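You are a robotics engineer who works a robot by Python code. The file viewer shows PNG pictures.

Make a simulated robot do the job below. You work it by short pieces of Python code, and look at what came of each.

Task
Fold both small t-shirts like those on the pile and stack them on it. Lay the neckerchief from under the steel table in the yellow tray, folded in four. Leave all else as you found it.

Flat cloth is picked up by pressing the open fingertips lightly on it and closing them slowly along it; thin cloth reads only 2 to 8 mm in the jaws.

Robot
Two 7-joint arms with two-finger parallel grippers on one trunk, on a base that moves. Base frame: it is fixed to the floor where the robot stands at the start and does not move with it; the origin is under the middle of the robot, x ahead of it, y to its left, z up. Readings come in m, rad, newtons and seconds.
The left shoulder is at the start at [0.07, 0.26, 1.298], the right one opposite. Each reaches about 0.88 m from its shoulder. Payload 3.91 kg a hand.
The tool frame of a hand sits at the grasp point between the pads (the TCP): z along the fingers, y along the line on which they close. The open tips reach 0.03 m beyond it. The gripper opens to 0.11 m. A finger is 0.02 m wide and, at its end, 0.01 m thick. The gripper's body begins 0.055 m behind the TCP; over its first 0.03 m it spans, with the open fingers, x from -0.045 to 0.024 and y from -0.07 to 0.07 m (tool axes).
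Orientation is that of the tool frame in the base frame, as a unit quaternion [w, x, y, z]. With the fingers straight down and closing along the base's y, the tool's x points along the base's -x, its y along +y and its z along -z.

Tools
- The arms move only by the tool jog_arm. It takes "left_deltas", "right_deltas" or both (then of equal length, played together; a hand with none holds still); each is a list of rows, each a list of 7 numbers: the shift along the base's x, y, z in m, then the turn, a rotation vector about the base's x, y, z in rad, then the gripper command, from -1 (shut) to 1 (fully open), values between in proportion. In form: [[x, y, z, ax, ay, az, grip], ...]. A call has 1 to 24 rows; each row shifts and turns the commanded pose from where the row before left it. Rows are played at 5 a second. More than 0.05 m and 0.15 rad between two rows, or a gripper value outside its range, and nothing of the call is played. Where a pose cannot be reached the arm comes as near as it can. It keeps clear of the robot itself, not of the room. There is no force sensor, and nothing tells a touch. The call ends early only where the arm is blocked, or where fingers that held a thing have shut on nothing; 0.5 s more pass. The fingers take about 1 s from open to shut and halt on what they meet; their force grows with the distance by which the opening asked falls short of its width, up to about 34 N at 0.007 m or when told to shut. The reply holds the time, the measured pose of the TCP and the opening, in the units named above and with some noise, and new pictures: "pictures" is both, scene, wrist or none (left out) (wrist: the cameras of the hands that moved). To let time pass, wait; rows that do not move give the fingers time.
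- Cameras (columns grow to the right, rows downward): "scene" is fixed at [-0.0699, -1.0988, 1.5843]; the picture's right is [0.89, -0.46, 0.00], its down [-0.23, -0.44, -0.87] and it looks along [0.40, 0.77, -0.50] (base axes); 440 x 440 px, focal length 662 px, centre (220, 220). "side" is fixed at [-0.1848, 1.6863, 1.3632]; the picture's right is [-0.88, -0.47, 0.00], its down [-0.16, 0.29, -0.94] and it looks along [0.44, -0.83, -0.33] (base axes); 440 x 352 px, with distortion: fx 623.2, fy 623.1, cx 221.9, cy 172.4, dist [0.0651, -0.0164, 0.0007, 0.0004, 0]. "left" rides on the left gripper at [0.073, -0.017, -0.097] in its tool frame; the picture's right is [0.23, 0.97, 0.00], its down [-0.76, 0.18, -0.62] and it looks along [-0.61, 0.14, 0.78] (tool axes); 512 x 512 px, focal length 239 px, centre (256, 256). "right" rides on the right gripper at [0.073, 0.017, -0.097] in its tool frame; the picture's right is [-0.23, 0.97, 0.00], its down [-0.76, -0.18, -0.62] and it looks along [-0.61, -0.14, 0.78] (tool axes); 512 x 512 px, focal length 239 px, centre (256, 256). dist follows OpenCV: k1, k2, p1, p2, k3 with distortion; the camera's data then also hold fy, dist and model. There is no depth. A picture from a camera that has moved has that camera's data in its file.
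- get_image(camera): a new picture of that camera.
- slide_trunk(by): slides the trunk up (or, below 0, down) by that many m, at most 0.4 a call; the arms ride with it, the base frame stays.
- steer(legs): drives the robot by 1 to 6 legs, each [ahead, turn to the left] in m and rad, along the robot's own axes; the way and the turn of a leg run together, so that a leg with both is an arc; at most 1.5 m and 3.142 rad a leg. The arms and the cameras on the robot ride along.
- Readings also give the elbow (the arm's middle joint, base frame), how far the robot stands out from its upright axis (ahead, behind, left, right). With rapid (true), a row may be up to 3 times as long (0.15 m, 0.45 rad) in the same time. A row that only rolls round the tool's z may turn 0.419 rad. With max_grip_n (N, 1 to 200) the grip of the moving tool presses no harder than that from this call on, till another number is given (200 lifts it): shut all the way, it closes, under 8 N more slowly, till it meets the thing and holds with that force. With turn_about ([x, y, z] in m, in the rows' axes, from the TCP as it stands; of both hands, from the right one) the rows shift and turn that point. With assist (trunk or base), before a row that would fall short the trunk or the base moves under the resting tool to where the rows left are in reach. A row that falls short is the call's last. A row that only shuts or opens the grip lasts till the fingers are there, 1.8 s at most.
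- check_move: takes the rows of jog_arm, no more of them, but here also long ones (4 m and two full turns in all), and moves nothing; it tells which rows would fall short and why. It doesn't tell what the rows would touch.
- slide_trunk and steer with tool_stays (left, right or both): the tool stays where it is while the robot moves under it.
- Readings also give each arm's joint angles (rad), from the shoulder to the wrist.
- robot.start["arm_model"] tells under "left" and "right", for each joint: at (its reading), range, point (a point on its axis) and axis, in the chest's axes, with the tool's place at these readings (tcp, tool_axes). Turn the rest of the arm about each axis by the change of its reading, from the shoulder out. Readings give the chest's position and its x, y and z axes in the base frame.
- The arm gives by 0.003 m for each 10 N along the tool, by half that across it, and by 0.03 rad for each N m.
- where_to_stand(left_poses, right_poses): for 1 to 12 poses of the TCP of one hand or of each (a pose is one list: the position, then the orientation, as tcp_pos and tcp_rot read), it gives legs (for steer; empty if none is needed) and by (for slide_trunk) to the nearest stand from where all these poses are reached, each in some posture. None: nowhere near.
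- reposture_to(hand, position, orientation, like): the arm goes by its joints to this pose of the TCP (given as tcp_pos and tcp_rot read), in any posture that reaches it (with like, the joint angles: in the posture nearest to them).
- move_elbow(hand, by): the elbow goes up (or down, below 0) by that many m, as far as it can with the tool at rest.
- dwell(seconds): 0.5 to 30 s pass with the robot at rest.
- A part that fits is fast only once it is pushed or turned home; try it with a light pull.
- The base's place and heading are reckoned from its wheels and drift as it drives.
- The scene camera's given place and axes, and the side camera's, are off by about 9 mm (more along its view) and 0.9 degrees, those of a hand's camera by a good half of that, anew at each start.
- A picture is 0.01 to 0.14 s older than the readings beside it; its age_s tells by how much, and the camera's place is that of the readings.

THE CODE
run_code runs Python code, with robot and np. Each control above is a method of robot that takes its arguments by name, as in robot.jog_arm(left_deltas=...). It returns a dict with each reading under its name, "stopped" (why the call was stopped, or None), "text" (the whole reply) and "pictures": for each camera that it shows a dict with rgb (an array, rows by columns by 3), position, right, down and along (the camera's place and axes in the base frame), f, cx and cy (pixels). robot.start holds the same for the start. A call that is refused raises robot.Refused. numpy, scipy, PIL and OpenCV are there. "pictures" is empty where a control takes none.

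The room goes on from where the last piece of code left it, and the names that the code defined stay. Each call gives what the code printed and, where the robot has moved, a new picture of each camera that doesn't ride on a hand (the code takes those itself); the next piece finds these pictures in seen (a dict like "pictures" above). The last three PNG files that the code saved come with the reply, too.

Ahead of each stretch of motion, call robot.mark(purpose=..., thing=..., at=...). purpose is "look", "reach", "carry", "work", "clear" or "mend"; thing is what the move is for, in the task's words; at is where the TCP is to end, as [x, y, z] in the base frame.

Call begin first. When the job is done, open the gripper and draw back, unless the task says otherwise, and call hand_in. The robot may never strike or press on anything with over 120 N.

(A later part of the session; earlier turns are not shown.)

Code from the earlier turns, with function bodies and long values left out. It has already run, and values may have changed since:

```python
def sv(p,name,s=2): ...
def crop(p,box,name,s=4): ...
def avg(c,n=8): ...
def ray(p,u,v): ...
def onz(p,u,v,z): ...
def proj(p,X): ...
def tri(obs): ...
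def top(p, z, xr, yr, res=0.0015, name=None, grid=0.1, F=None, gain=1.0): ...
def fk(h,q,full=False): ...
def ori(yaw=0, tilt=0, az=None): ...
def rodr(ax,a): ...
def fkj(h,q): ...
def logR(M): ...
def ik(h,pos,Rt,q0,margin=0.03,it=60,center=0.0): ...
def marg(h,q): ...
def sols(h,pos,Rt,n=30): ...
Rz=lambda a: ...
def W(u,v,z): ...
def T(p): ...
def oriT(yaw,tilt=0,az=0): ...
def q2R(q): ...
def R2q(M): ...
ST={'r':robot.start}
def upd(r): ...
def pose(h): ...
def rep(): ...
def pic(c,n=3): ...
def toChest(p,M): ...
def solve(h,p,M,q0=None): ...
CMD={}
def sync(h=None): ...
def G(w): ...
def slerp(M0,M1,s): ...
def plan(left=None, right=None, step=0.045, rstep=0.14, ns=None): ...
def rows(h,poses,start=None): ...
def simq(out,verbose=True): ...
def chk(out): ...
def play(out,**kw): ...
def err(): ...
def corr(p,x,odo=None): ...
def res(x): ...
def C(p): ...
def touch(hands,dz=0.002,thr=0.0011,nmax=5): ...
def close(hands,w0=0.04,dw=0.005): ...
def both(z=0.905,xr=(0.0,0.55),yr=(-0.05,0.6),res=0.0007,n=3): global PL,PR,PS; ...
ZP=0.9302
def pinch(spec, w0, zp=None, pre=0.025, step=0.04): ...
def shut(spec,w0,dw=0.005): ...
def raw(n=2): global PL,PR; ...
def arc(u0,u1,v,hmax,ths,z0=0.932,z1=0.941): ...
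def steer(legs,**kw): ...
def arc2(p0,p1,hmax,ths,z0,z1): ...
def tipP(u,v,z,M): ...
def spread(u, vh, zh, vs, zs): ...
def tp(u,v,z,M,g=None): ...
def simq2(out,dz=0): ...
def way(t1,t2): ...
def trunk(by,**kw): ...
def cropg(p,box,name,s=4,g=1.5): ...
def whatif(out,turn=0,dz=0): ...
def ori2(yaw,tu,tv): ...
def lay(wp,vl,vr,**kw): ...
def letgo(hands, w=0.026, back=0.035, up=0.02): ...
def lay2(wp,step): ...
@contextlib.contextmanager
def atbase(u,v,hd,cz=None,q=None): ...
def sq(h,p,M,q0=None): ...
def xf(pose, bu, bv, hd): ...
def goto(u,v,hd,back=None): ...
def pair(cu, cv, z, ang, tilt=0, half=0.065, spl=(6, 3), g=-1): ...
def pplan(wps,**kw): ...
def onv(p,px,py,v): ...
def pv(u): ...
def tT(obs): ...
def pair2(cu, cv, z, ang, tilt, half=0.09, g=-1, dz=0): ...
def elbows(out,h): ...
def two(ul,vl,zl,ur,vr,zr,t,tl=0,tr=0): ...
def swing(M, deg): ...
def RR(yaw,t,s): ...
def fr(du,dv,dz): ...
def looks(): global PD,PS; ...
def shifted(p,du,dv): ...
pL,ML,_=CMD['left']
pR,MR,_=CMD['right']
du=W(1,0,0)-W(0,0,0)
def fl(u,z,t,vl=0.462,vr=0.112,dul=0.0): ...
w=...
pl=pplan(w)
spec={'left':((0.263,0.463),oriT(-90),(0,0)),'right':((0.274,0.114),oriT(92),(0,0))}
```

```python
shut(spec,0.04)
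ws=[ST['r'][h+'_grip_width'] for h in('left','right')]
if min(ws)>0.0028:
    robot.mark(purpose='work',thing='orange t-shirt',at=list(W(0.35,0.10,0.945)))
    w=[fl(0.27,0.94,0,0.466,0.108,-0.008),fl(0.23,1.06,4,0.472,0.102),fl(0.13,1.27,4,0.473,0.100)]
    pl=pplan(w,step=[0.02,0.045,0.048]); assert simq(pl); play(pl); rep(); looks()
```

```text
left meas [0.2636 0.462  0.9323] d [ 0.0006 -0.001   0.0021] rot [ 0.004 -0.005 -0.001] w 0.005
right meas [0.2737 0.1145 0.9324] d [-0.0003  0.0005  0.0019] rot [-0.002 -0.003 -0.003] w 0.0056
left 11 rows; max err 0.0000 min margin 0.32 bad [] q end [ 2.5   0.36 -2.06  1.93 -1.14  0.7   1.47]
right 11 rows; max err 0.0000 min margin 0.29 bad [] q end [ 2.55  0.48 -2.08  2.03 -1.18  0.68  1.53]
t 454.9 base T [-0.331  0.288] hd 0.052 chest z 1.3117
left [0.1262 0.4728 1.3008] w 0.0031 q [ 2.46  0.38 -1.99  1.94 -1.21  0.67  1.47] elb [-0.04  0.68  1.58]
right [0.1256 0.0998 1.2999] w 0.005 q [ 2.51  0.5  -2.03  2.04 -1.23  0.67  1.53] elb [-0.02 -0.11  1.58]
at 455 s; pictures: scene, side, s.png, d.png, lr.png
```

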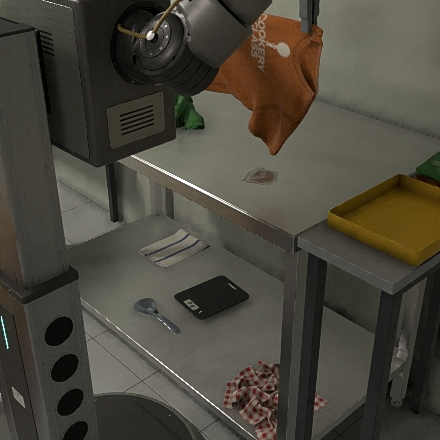

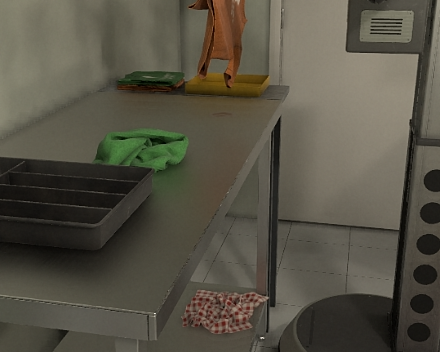

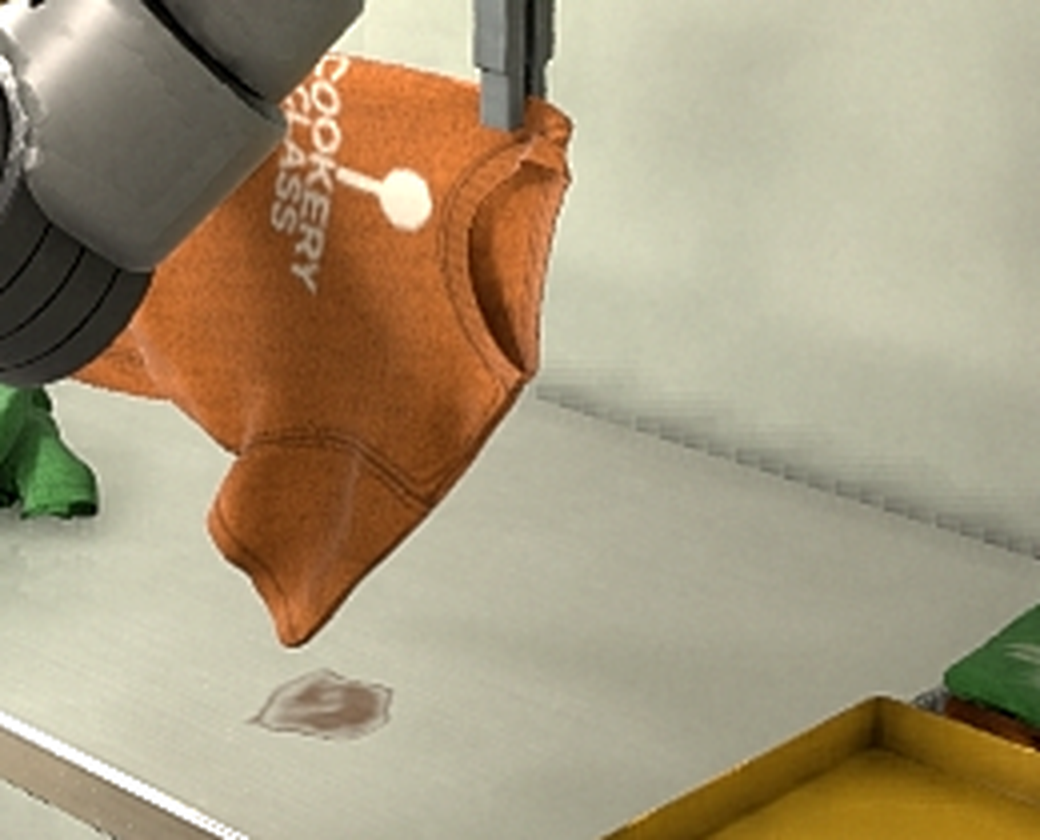

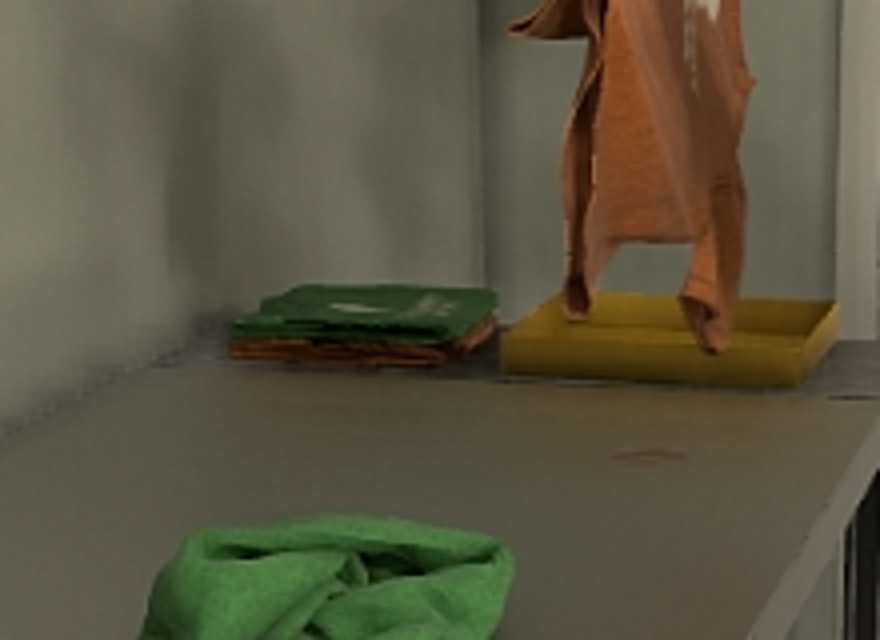

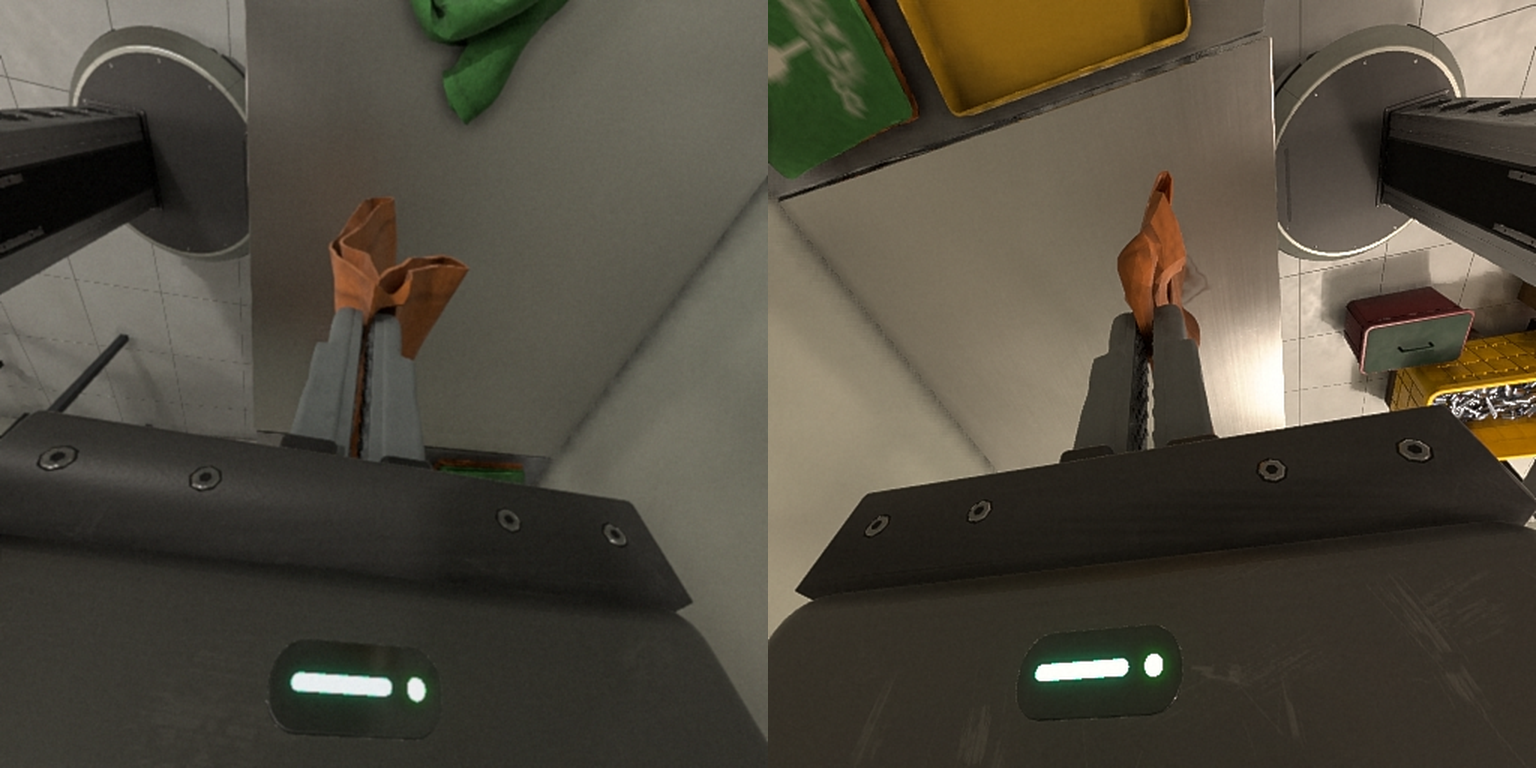

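```python
for u,z in((0.0,1.24),(0.05,1.18),(0.12,1.12),(0.18,1.06),(0.23,1.01),(0.27,0.975),(0.31,0.945),(0.35,0.915),(0.37,0.915)):
    o=[]
    for h in('left','right'):
        best=None
        for t in range(10,-46,-3):
            w=fl(u,z,t,0.473,0.10)[h]; q,e=sq(h,w[0],w[1],np.array([1.8,0.2,-2.1,1.2,-1.1,0.5,1.0]))
            if e<0.0005 and marg(h,q)>0.06: best=t
            elif best is not None: break
        o.append(best)
    print(u,z,o)
```

```text
0.0 1.24 [-44, -44]
0.05 1.18 [-44, -44]
0.12 1.12 [-38, -41]
0.18 1.06 [-29, -32]
0.23 1.01 [-23, -26]
0.27 0.975 [-14, -20]
0.31 0.945 [-8, -11]
0.35 0.915 [1, -5]
0.37 0.915 [4, 1]
at 455 s; pictures: none, as the robot has not moved
```

```python
def f2(u,z,t): return fl(u,z,t,0.473,0.101,0.003)
w=[f2(0.015,1.232,-10),f2(0.07,1.155,-22),f2(0.17,1.06,-27),f2(0.255,0.985,-17)]
pl=pplan(w,step=[0.04,0.035,0.035,0.03]); assert simq(pl); chk(pl); play(pl); rep(); looks()
```

```text
left 15 rows; max err 0.0000 min margin 0.12 bad [] q end [ 1.74 -0.03 -2.44  0.93 -1.13  0.88  0.89]
right 15 rows; max err 0.0000 min margin 0.19 bad [] q end [ 1.77  0.18 -2.33  1.14 -1.15  0.72  0.97]
check: every row is in reach
t 461.8 base T [-0.331  0.288] hd 0.052 chest z 1.3117
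left [0.2677 0.4726 1.0132] w 0.0031 q [ 1.74 -0.02 -2.43  0.93 -1.14  0.87  0.89] elb [0.11 0.54 1.35]
right [0.2641 0.1006 1.0128] w 0.005 q [ 1.78  0.19 -2.34  1.16 -1.13  0.73  0.99] elb [0.13 0.   1.37]
at 462 s; pictures: scene, side, s.png, d.png, lr.png
```

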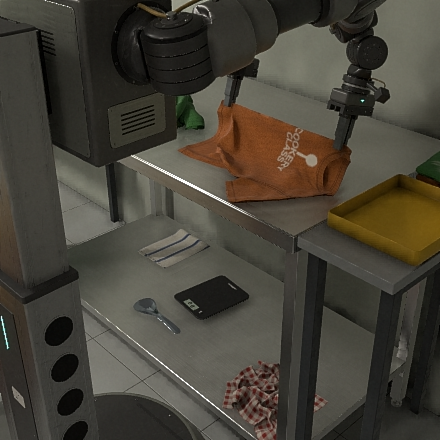

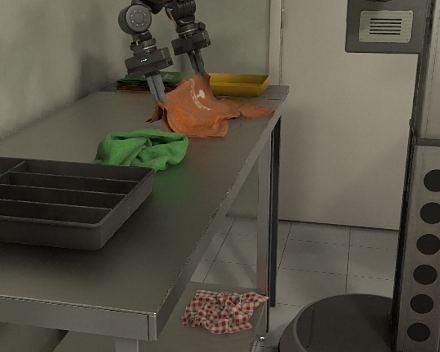

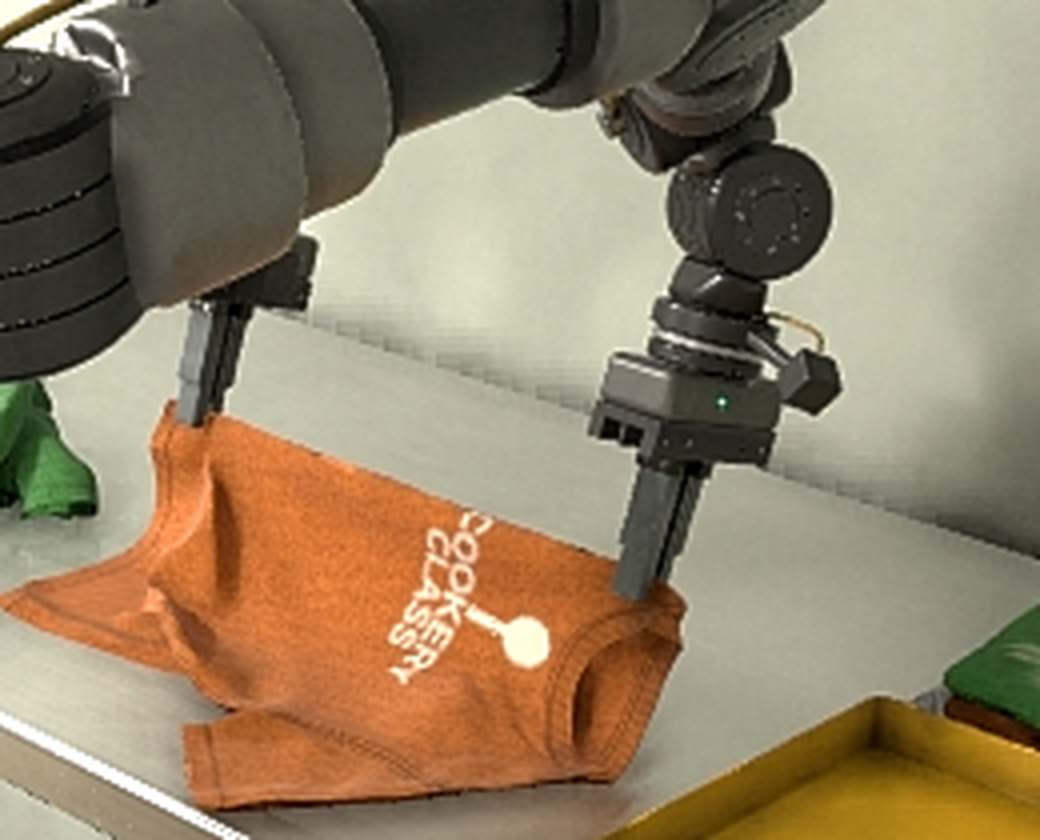

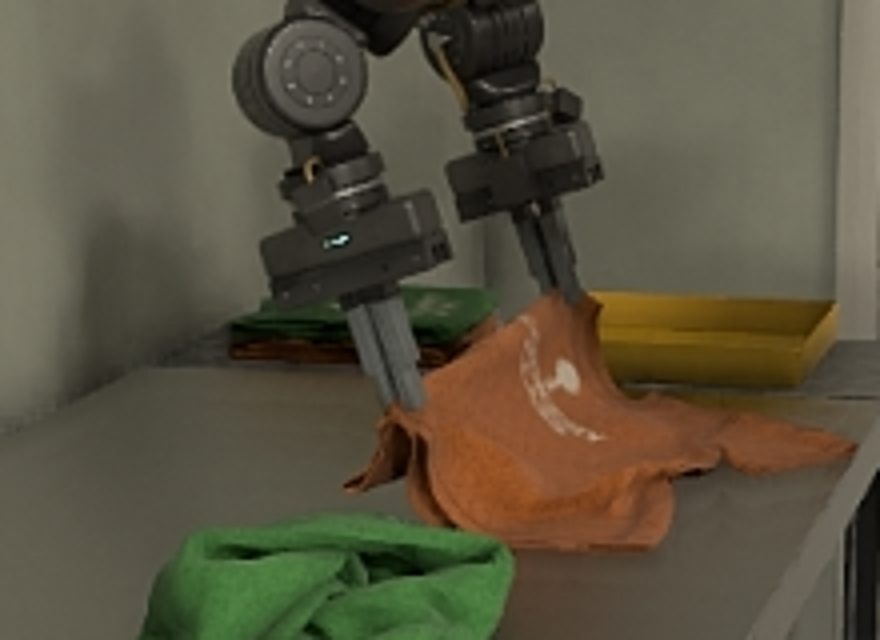

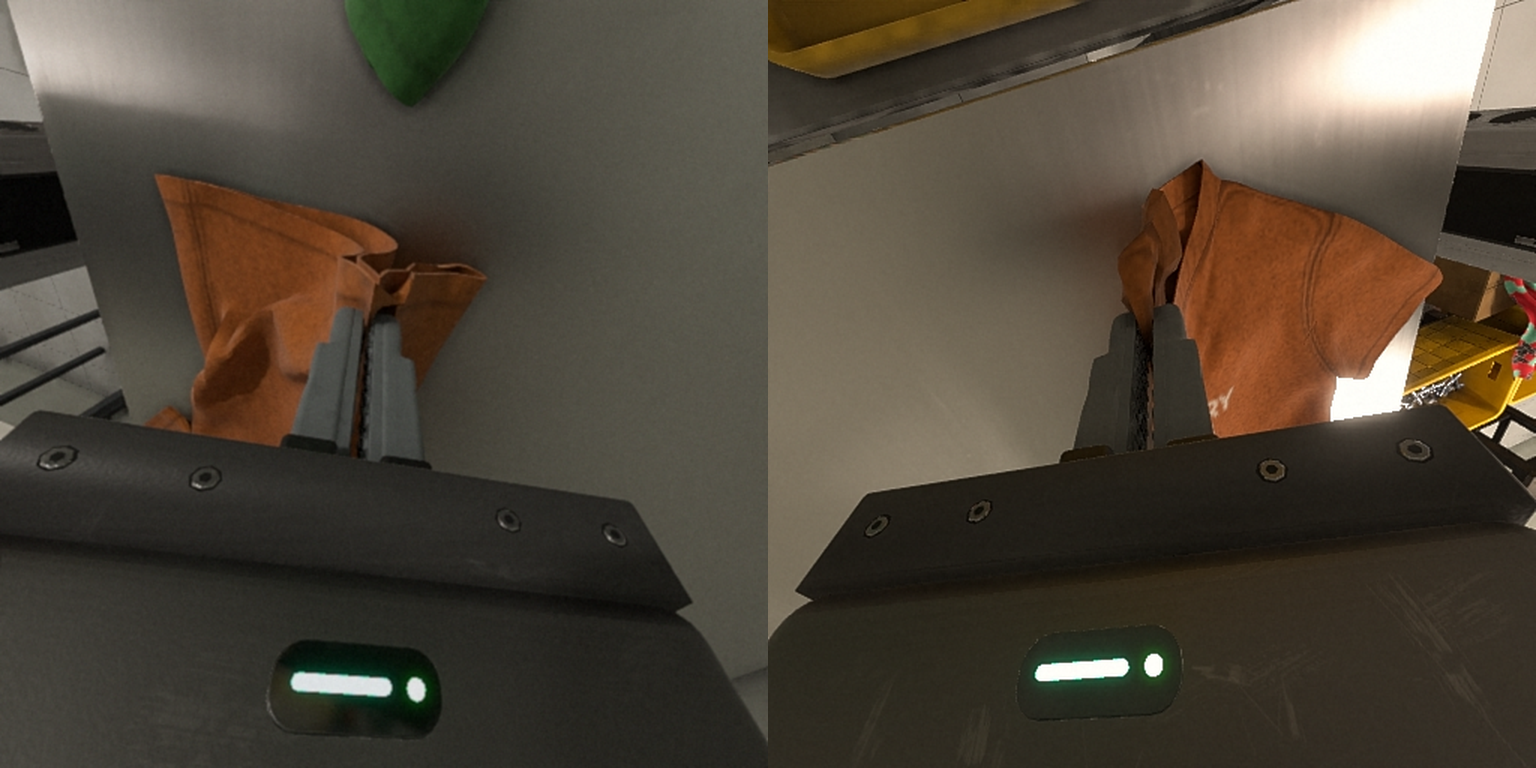

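```python
w=[f2(0.285,0.962,-12),f2(0.33,0.94,-3)]
pl=pplan(w,step=[0.02,0.02]); assert simq(pl); play(pl); looks()
```

```text
left 5 rows; max err 0.0000 min margin 0.14 bad [] q end [ 1.6  -0.06 -2.36  0.65 -1.09  0.66  0.8 ]
right 5 rows; max err 0.0000 min margin 0.26 bad [] q end [ 1.63  0.18 -2.18  0.93 -1.14  0.44  0.86]
at 465 s; pictures: scene, side, s.png, d.png, lr.png
```

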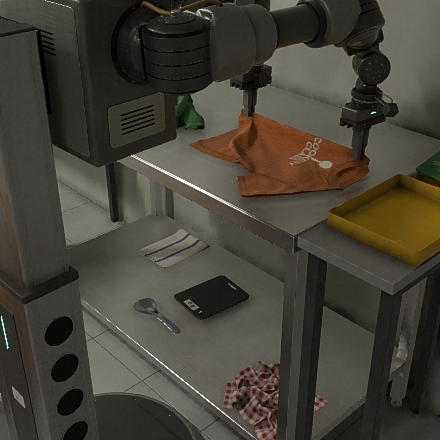

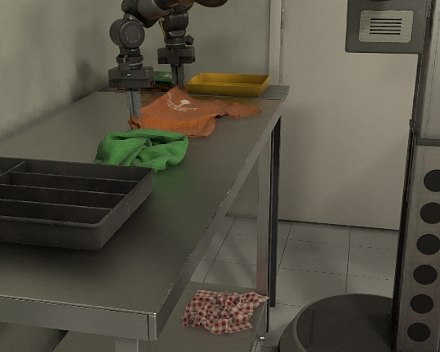

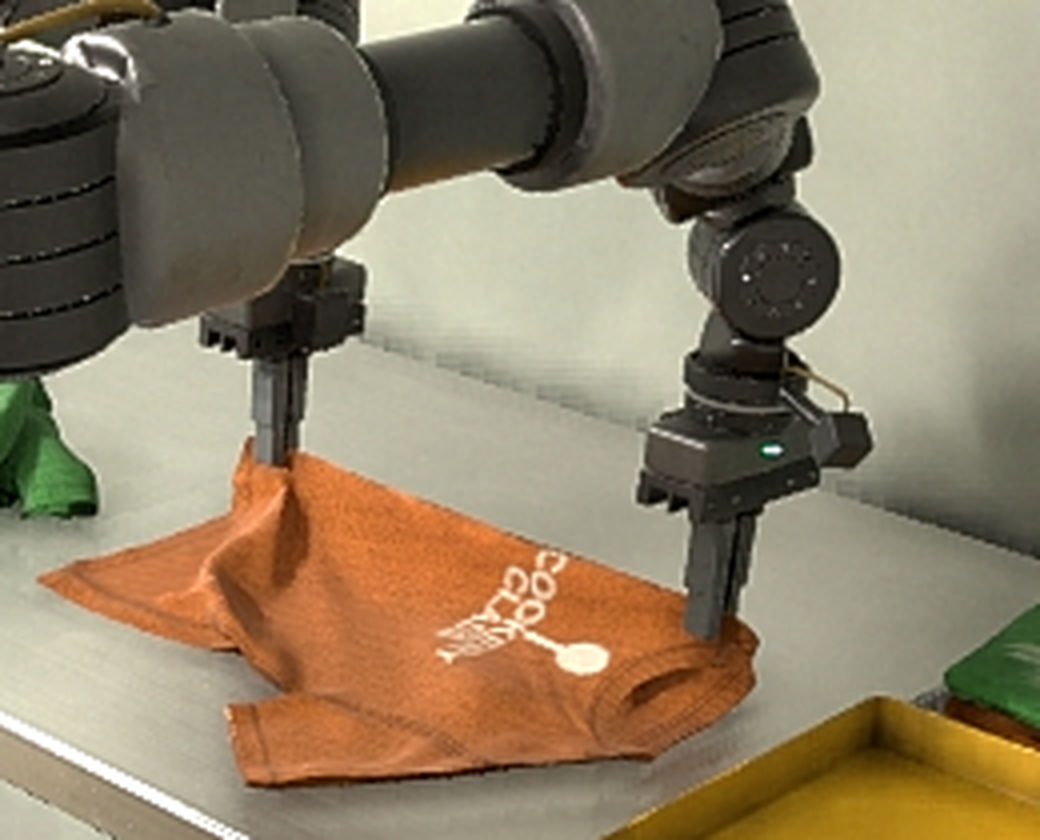

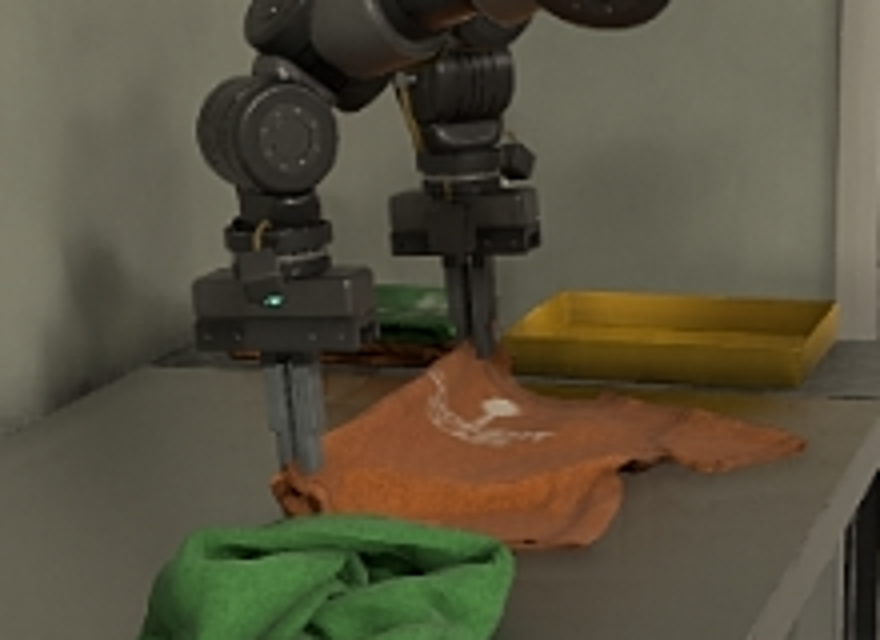

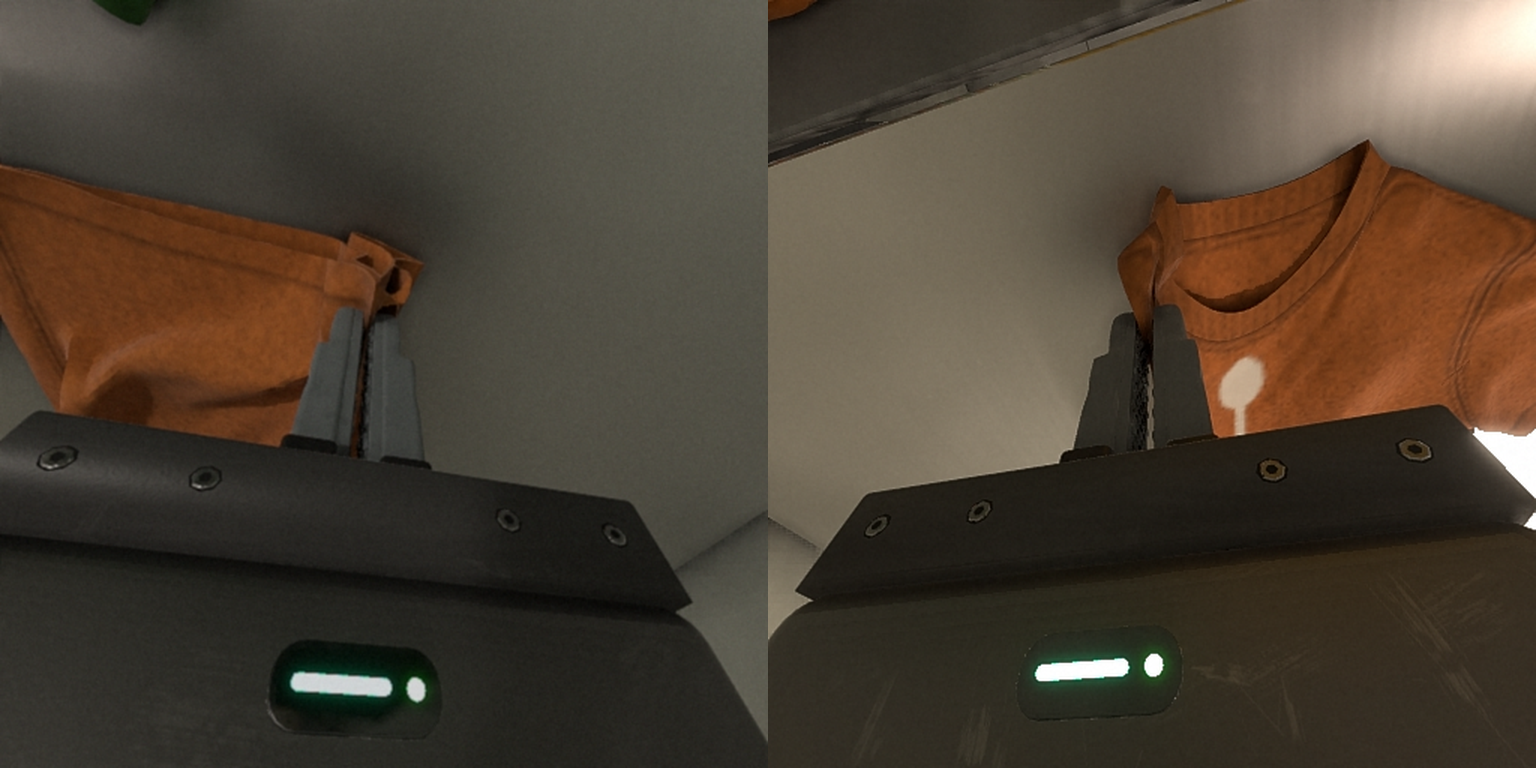

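```python
w=[fl(0.355,0.926,2,0.476,0.10,0.003),fl(0.372,0.914,5,0.478,0.10,0.003)]
pl=pplan(w,step=[0.015,0.012]); assert simq(pl); play(pl)
robot.mark(purpose='reach',thing='orange t-shirt',at=list(W(0.22,0.10,0.93)))
pL,ML,_=CMD['left'];pR,MR,_=CMD['right']
pl=plan(left=[(pL+du*0.007,ori2(-90,7,0),G(0.028)),None,(pL+du*0.008+[0,0,0.04],None,None),(W(0.24,0.455,1.08),oriT(-90),G(0.04))],
        right=[(pR+du*0.007,ori2(90,7,0),G(0.028)),None,(pR+du*0.008+[0,0,0.04],None,None),(W(0.24,0.125,1.08),oriT(90),G(0.04))],ns=[3,1,3,0])
assert simq(pl); play(pl); rep()
both(0.907,(0.0,0.48),(0.0,0.58),0.0006)
```

```text
left 4 rows; max err 0.0000 min margin 0.14 bad [] q end [ 1.51 -0.1  -2.43  0.49 -0.94  0.62  0.82]
right 4 rows; max err 0.0000 min margin 0.34 bad [] q end [ 1.52  0.16 -2.06  0.75 -1.12  0.26  0.73]
left 11 rows; max err 0.0000 min margin 0.17 bad [] q end [ 1.93  0.21 -2.12  1.53 -1.11  0.37  1.25]
right 11 rows; max err 0.0000 min margin 0.32 bad [] q end [ 1.95  0.35 -2.13  1.65 -1.12  0.32  1.32]
t 469.6 base T [-0.331  0.288] hd 0.052 chest z 1.3115
left [0.2403 0.4549 1.0799] w 0.0398 q [ 1.86  0.24 -2.    1.5  -1.24  0.3   1.2 ] elb [0.09 0.63 1.41]
right [0.239  0.1246 1.0807] w 0.0403 q [ 1.89  0.38 -2.01  1.64 -1.23  0.27  1.29] elb [ 0.11 -0.07  1.41]
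at 470 s; pictures: scene, side, l.png, r.png, s.png
```

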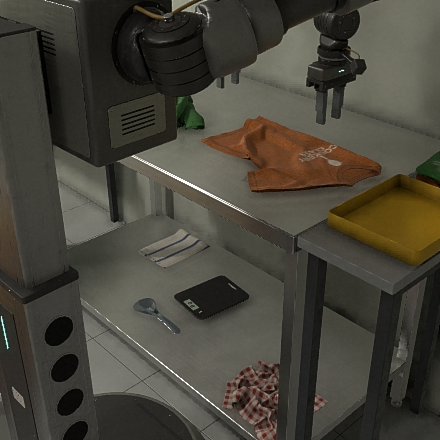

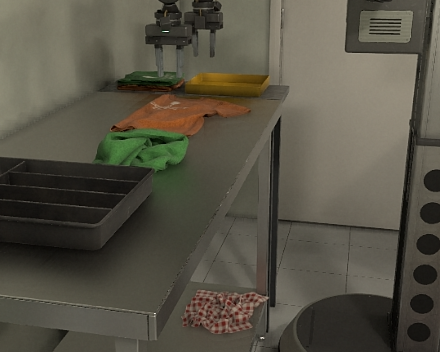

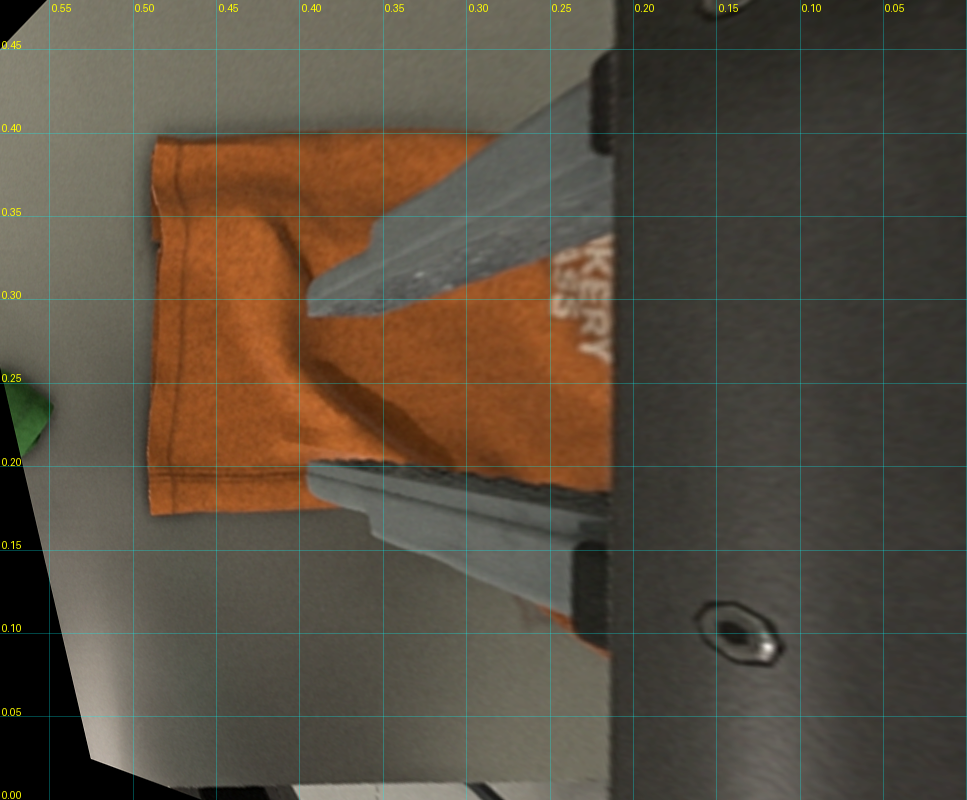

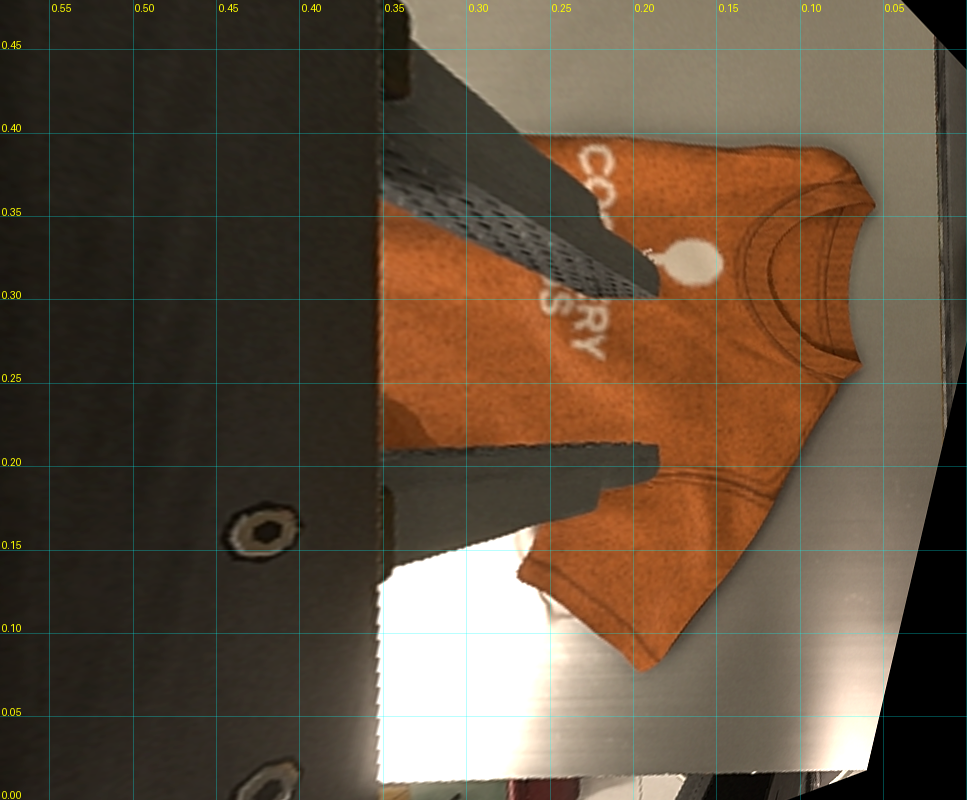

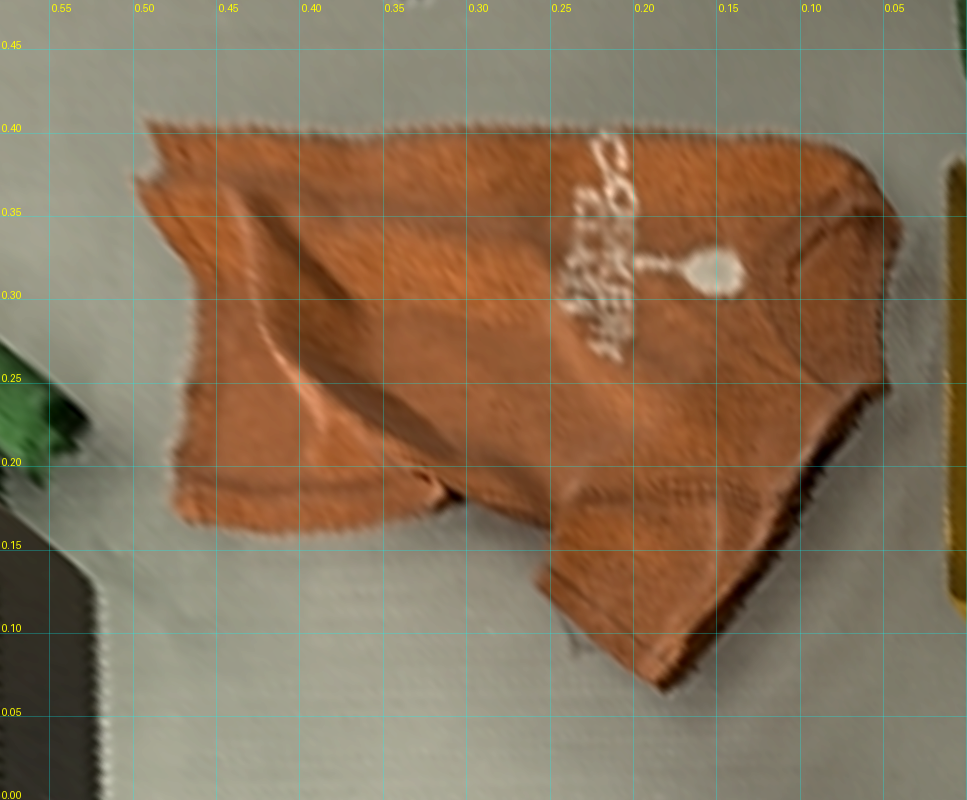

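```python
spec={'left':((0.246,0.462),oriT(-90),(0,0)),'right':((0.243,0.111),oriT(90),(0,0))}
pinch(spec,0.04,zp={'left':ZP-0.0002,'right':ZP+0.0002}); shut(spec,0.04); raw()
```

```text
left 8 rows; max err 0.0000 min margin 0.35 bad [] q end [ 1.57  0.21 -2.05  1.32 -1.1   0.11  1.09]
right 8 rows; max err 0.0000 min margin 0.35 bad [] q end [ 1.58  0.37 -2.05  1.48 -1.1   0.05  1.17]
left meas [0.2449 0.4616 0.9324] d [-0.0011 -0.0004  0.0024] rot [ 0.006 -0.002  0.002] w 0.0398
right meas [0.2404 0.1113 0.9325] d [-0.0026  0.0003  0.0021] rot [ 0.003  0.    -0.001] w 0.0403
left meas [0.245  0.4613 0.9323] d [-0.001  -0.0007  0.0023] rot [ 0.001 -0.006 -0.004] w 0.0034
right meas [0.2406 0.1114 0.9327] d [-0.0024  0.0004  0.0023] rot [ 0.004 -0.001 -0.001] w 0.005
at 479 s; pictures: scene, side, lr.png
```

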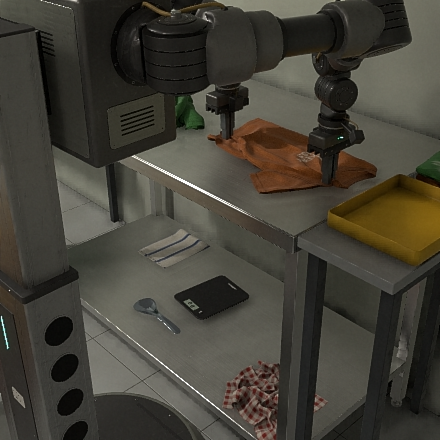

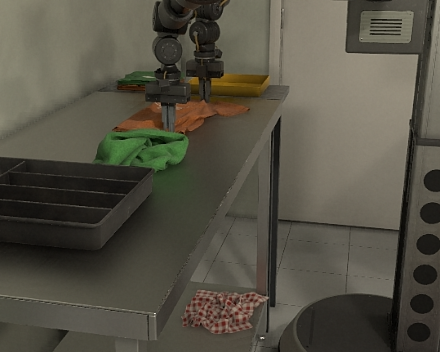

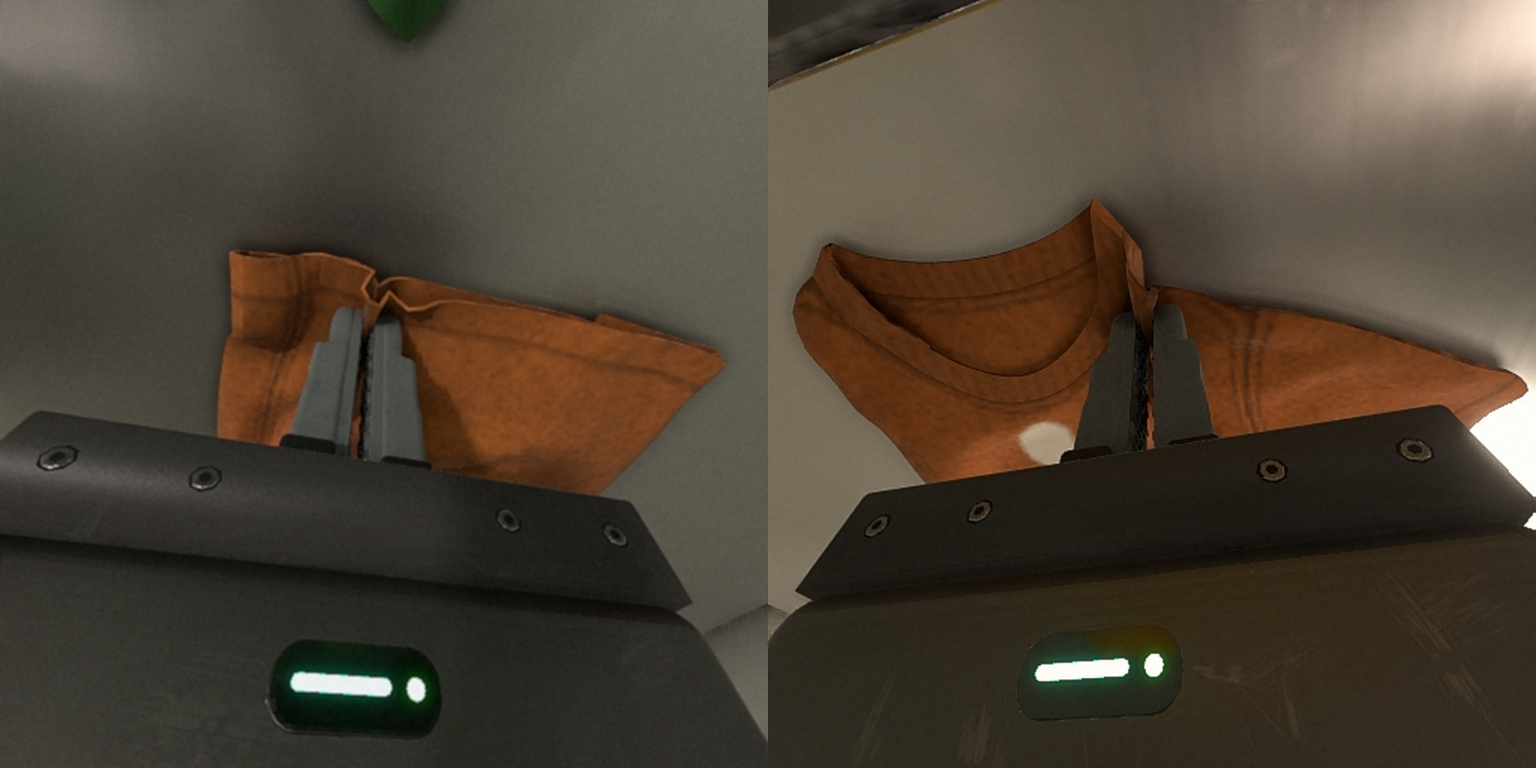

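```python
robot.mark(purpose='work',thing='orange t-shirt',at=list(W(0.18,0.10,0.945)))
w=[fl(0.255,0.95,5,0.468,0.107,0.003),fl(0.29,1.01,14,0.474,0.103,0.003),fl(0.34,1.047,24,0.475,0.102,0.003),fl(0.383,1.058,30,0.475,0.102,0.003)]
pl=pplan(w,step=0.028); assert simq(pl); play(pl); rep(); looks()
```

```text
left 10 rows; max err 0.0000 min margin 0.37 bad [] q end [ 1.75  0.3  -1.9   1.34 -1.05 -0.21  1.  ]
right 10 rows; max err 0.0000 min margin 0.36 bad [] q end [ 1.78  0.44 -1.94  1.5  -1.07 -0.26  1.09]
t 481.8 base T [-0.331  0.288] hd 0.052 chest z 1.3125
left [0.3721 0.4752 1.0843] w 0.0034 q [ 1.81  0.26 -2.05  1.36 -0.96 -0.14  1.07] elb [0.09 0.64 1.39]
right [0.3678 0.102  1.0834] w 0.0034 q [ 1.84  0.42 -2.06  1.52 -0.98 -0.2   1.14] elb [ 0.11 -0.08  1.39]
at 482 s; pictures: scene, side, s.png, d.png, lr.png
```

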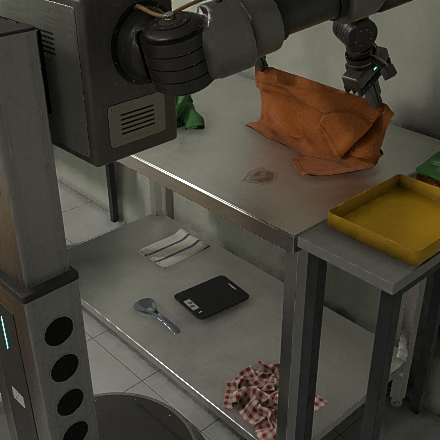

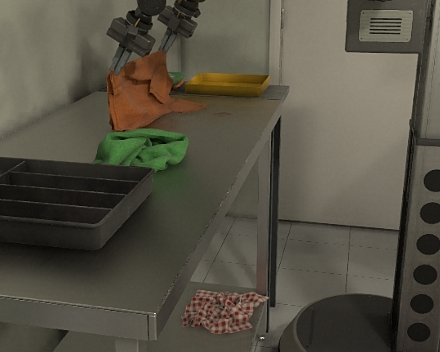

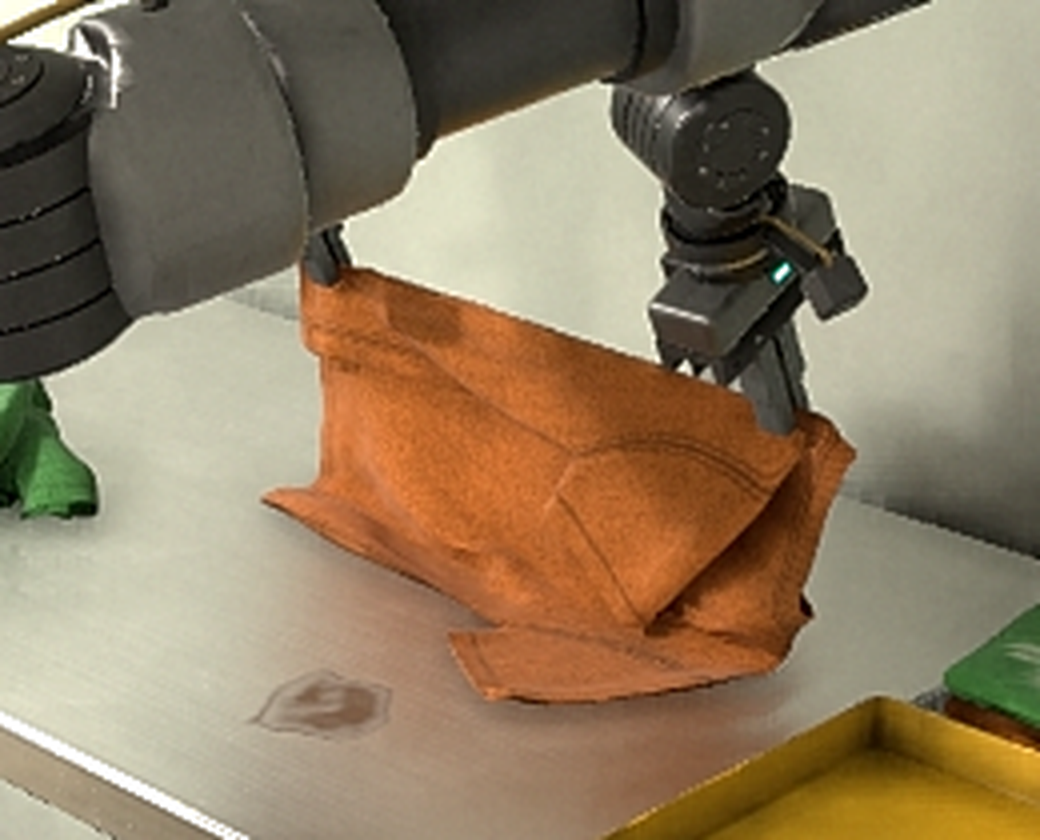

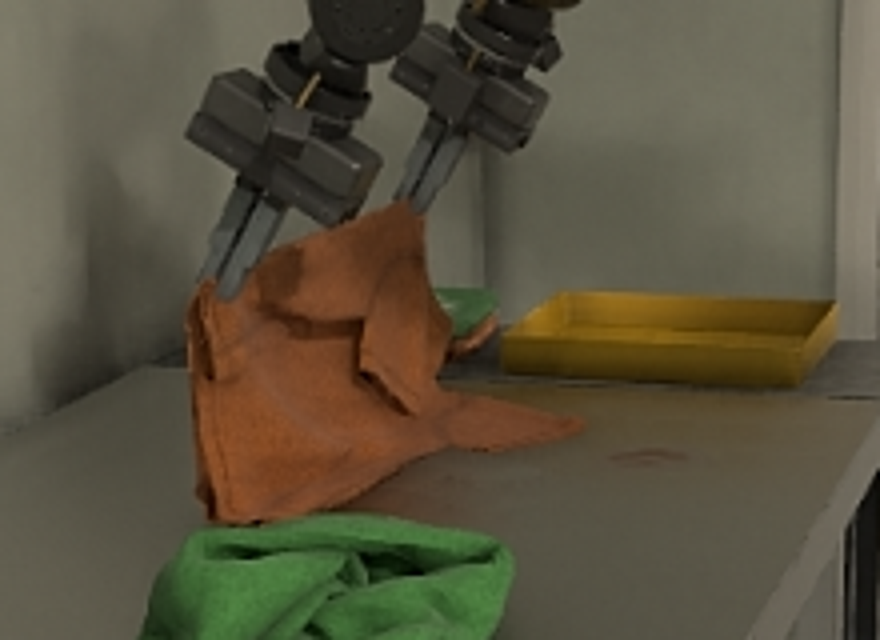

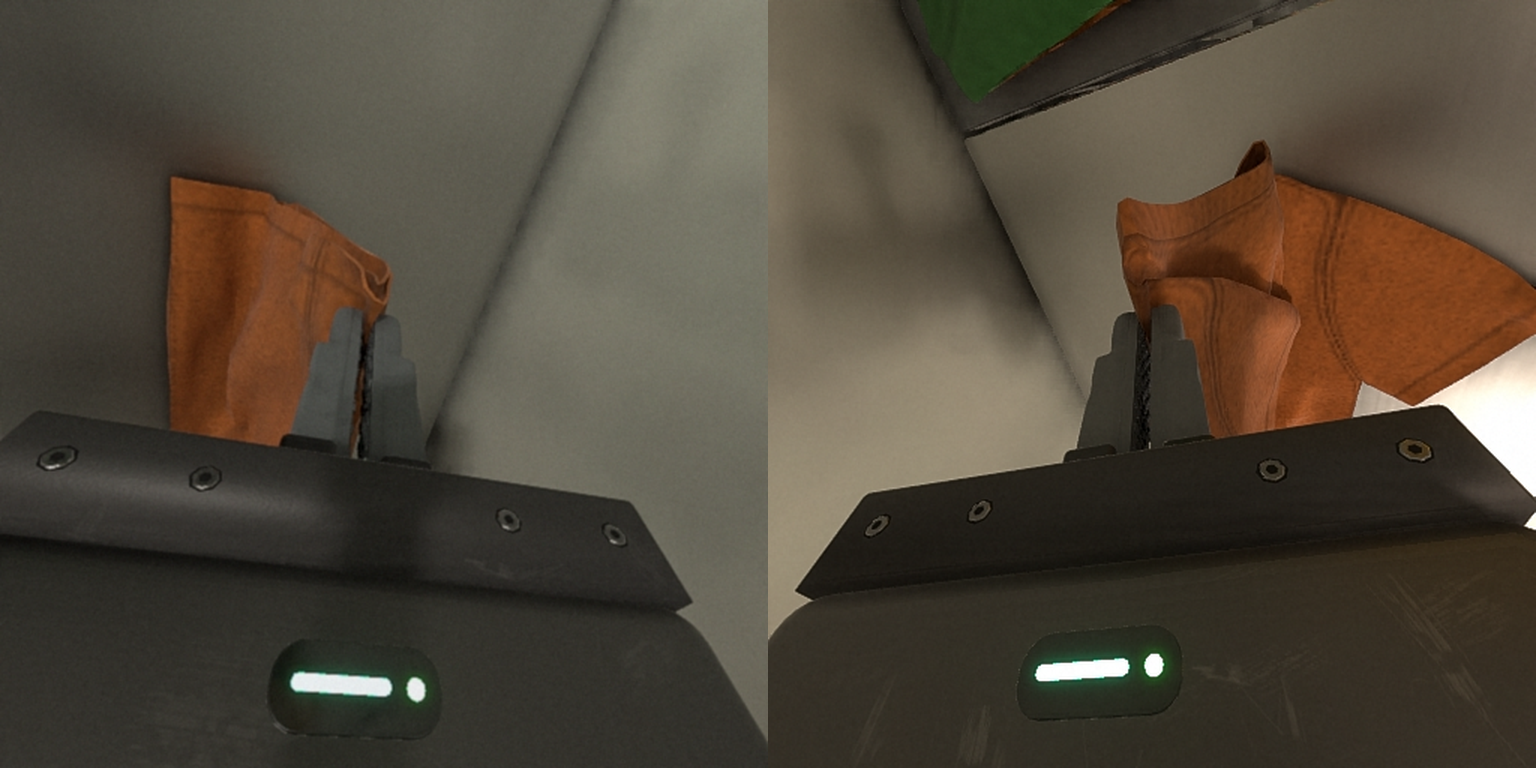

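```python
w=[fl(u,z,t,0.475,0.102,0.002) for u,z,t in((0.335,1.035,32),(0.285,0.993,34),(0.24,0.955,36),(0.205,0.931,36),(0.182,0.917,36))]
pl=pplan(w,step=[0.028,0.028,0.025,0.02,0.015]); assert simq(pl); play(pl); rep(); looks()
```

```text
left 13 rows; max err 0.0000 min margin 0.33 bad [] q end [ 1.52  0.37 -2.1   2.08 -1.14 -0.93  1.63]
right 13 rows; max err 0.0000 min margin 0.29 bad [] q end [ 1.57  0.4  -2.21  2.17 -1.18 -0.97  1.83]
t 485.6 base T [-0.331  0.288] hd 0.052 chest z 1.3108
left [0.1674 0.4755 0.9404] w 0.0034 q [ 1.57  0.33 -2.18  2.09 -1.07 -0.92  1.65] elb [0.09 0.67 1.29]
right [0.1638 0.1021 0.9403] w 0.0034 q [ 1.55  0.42 -2.19  2.18 -1.19 -0.96  1.81] elb [ 0.12 -0.08  1.29]
at 486 s; pictures: scene, side, s.png, d.png, lr.png
```

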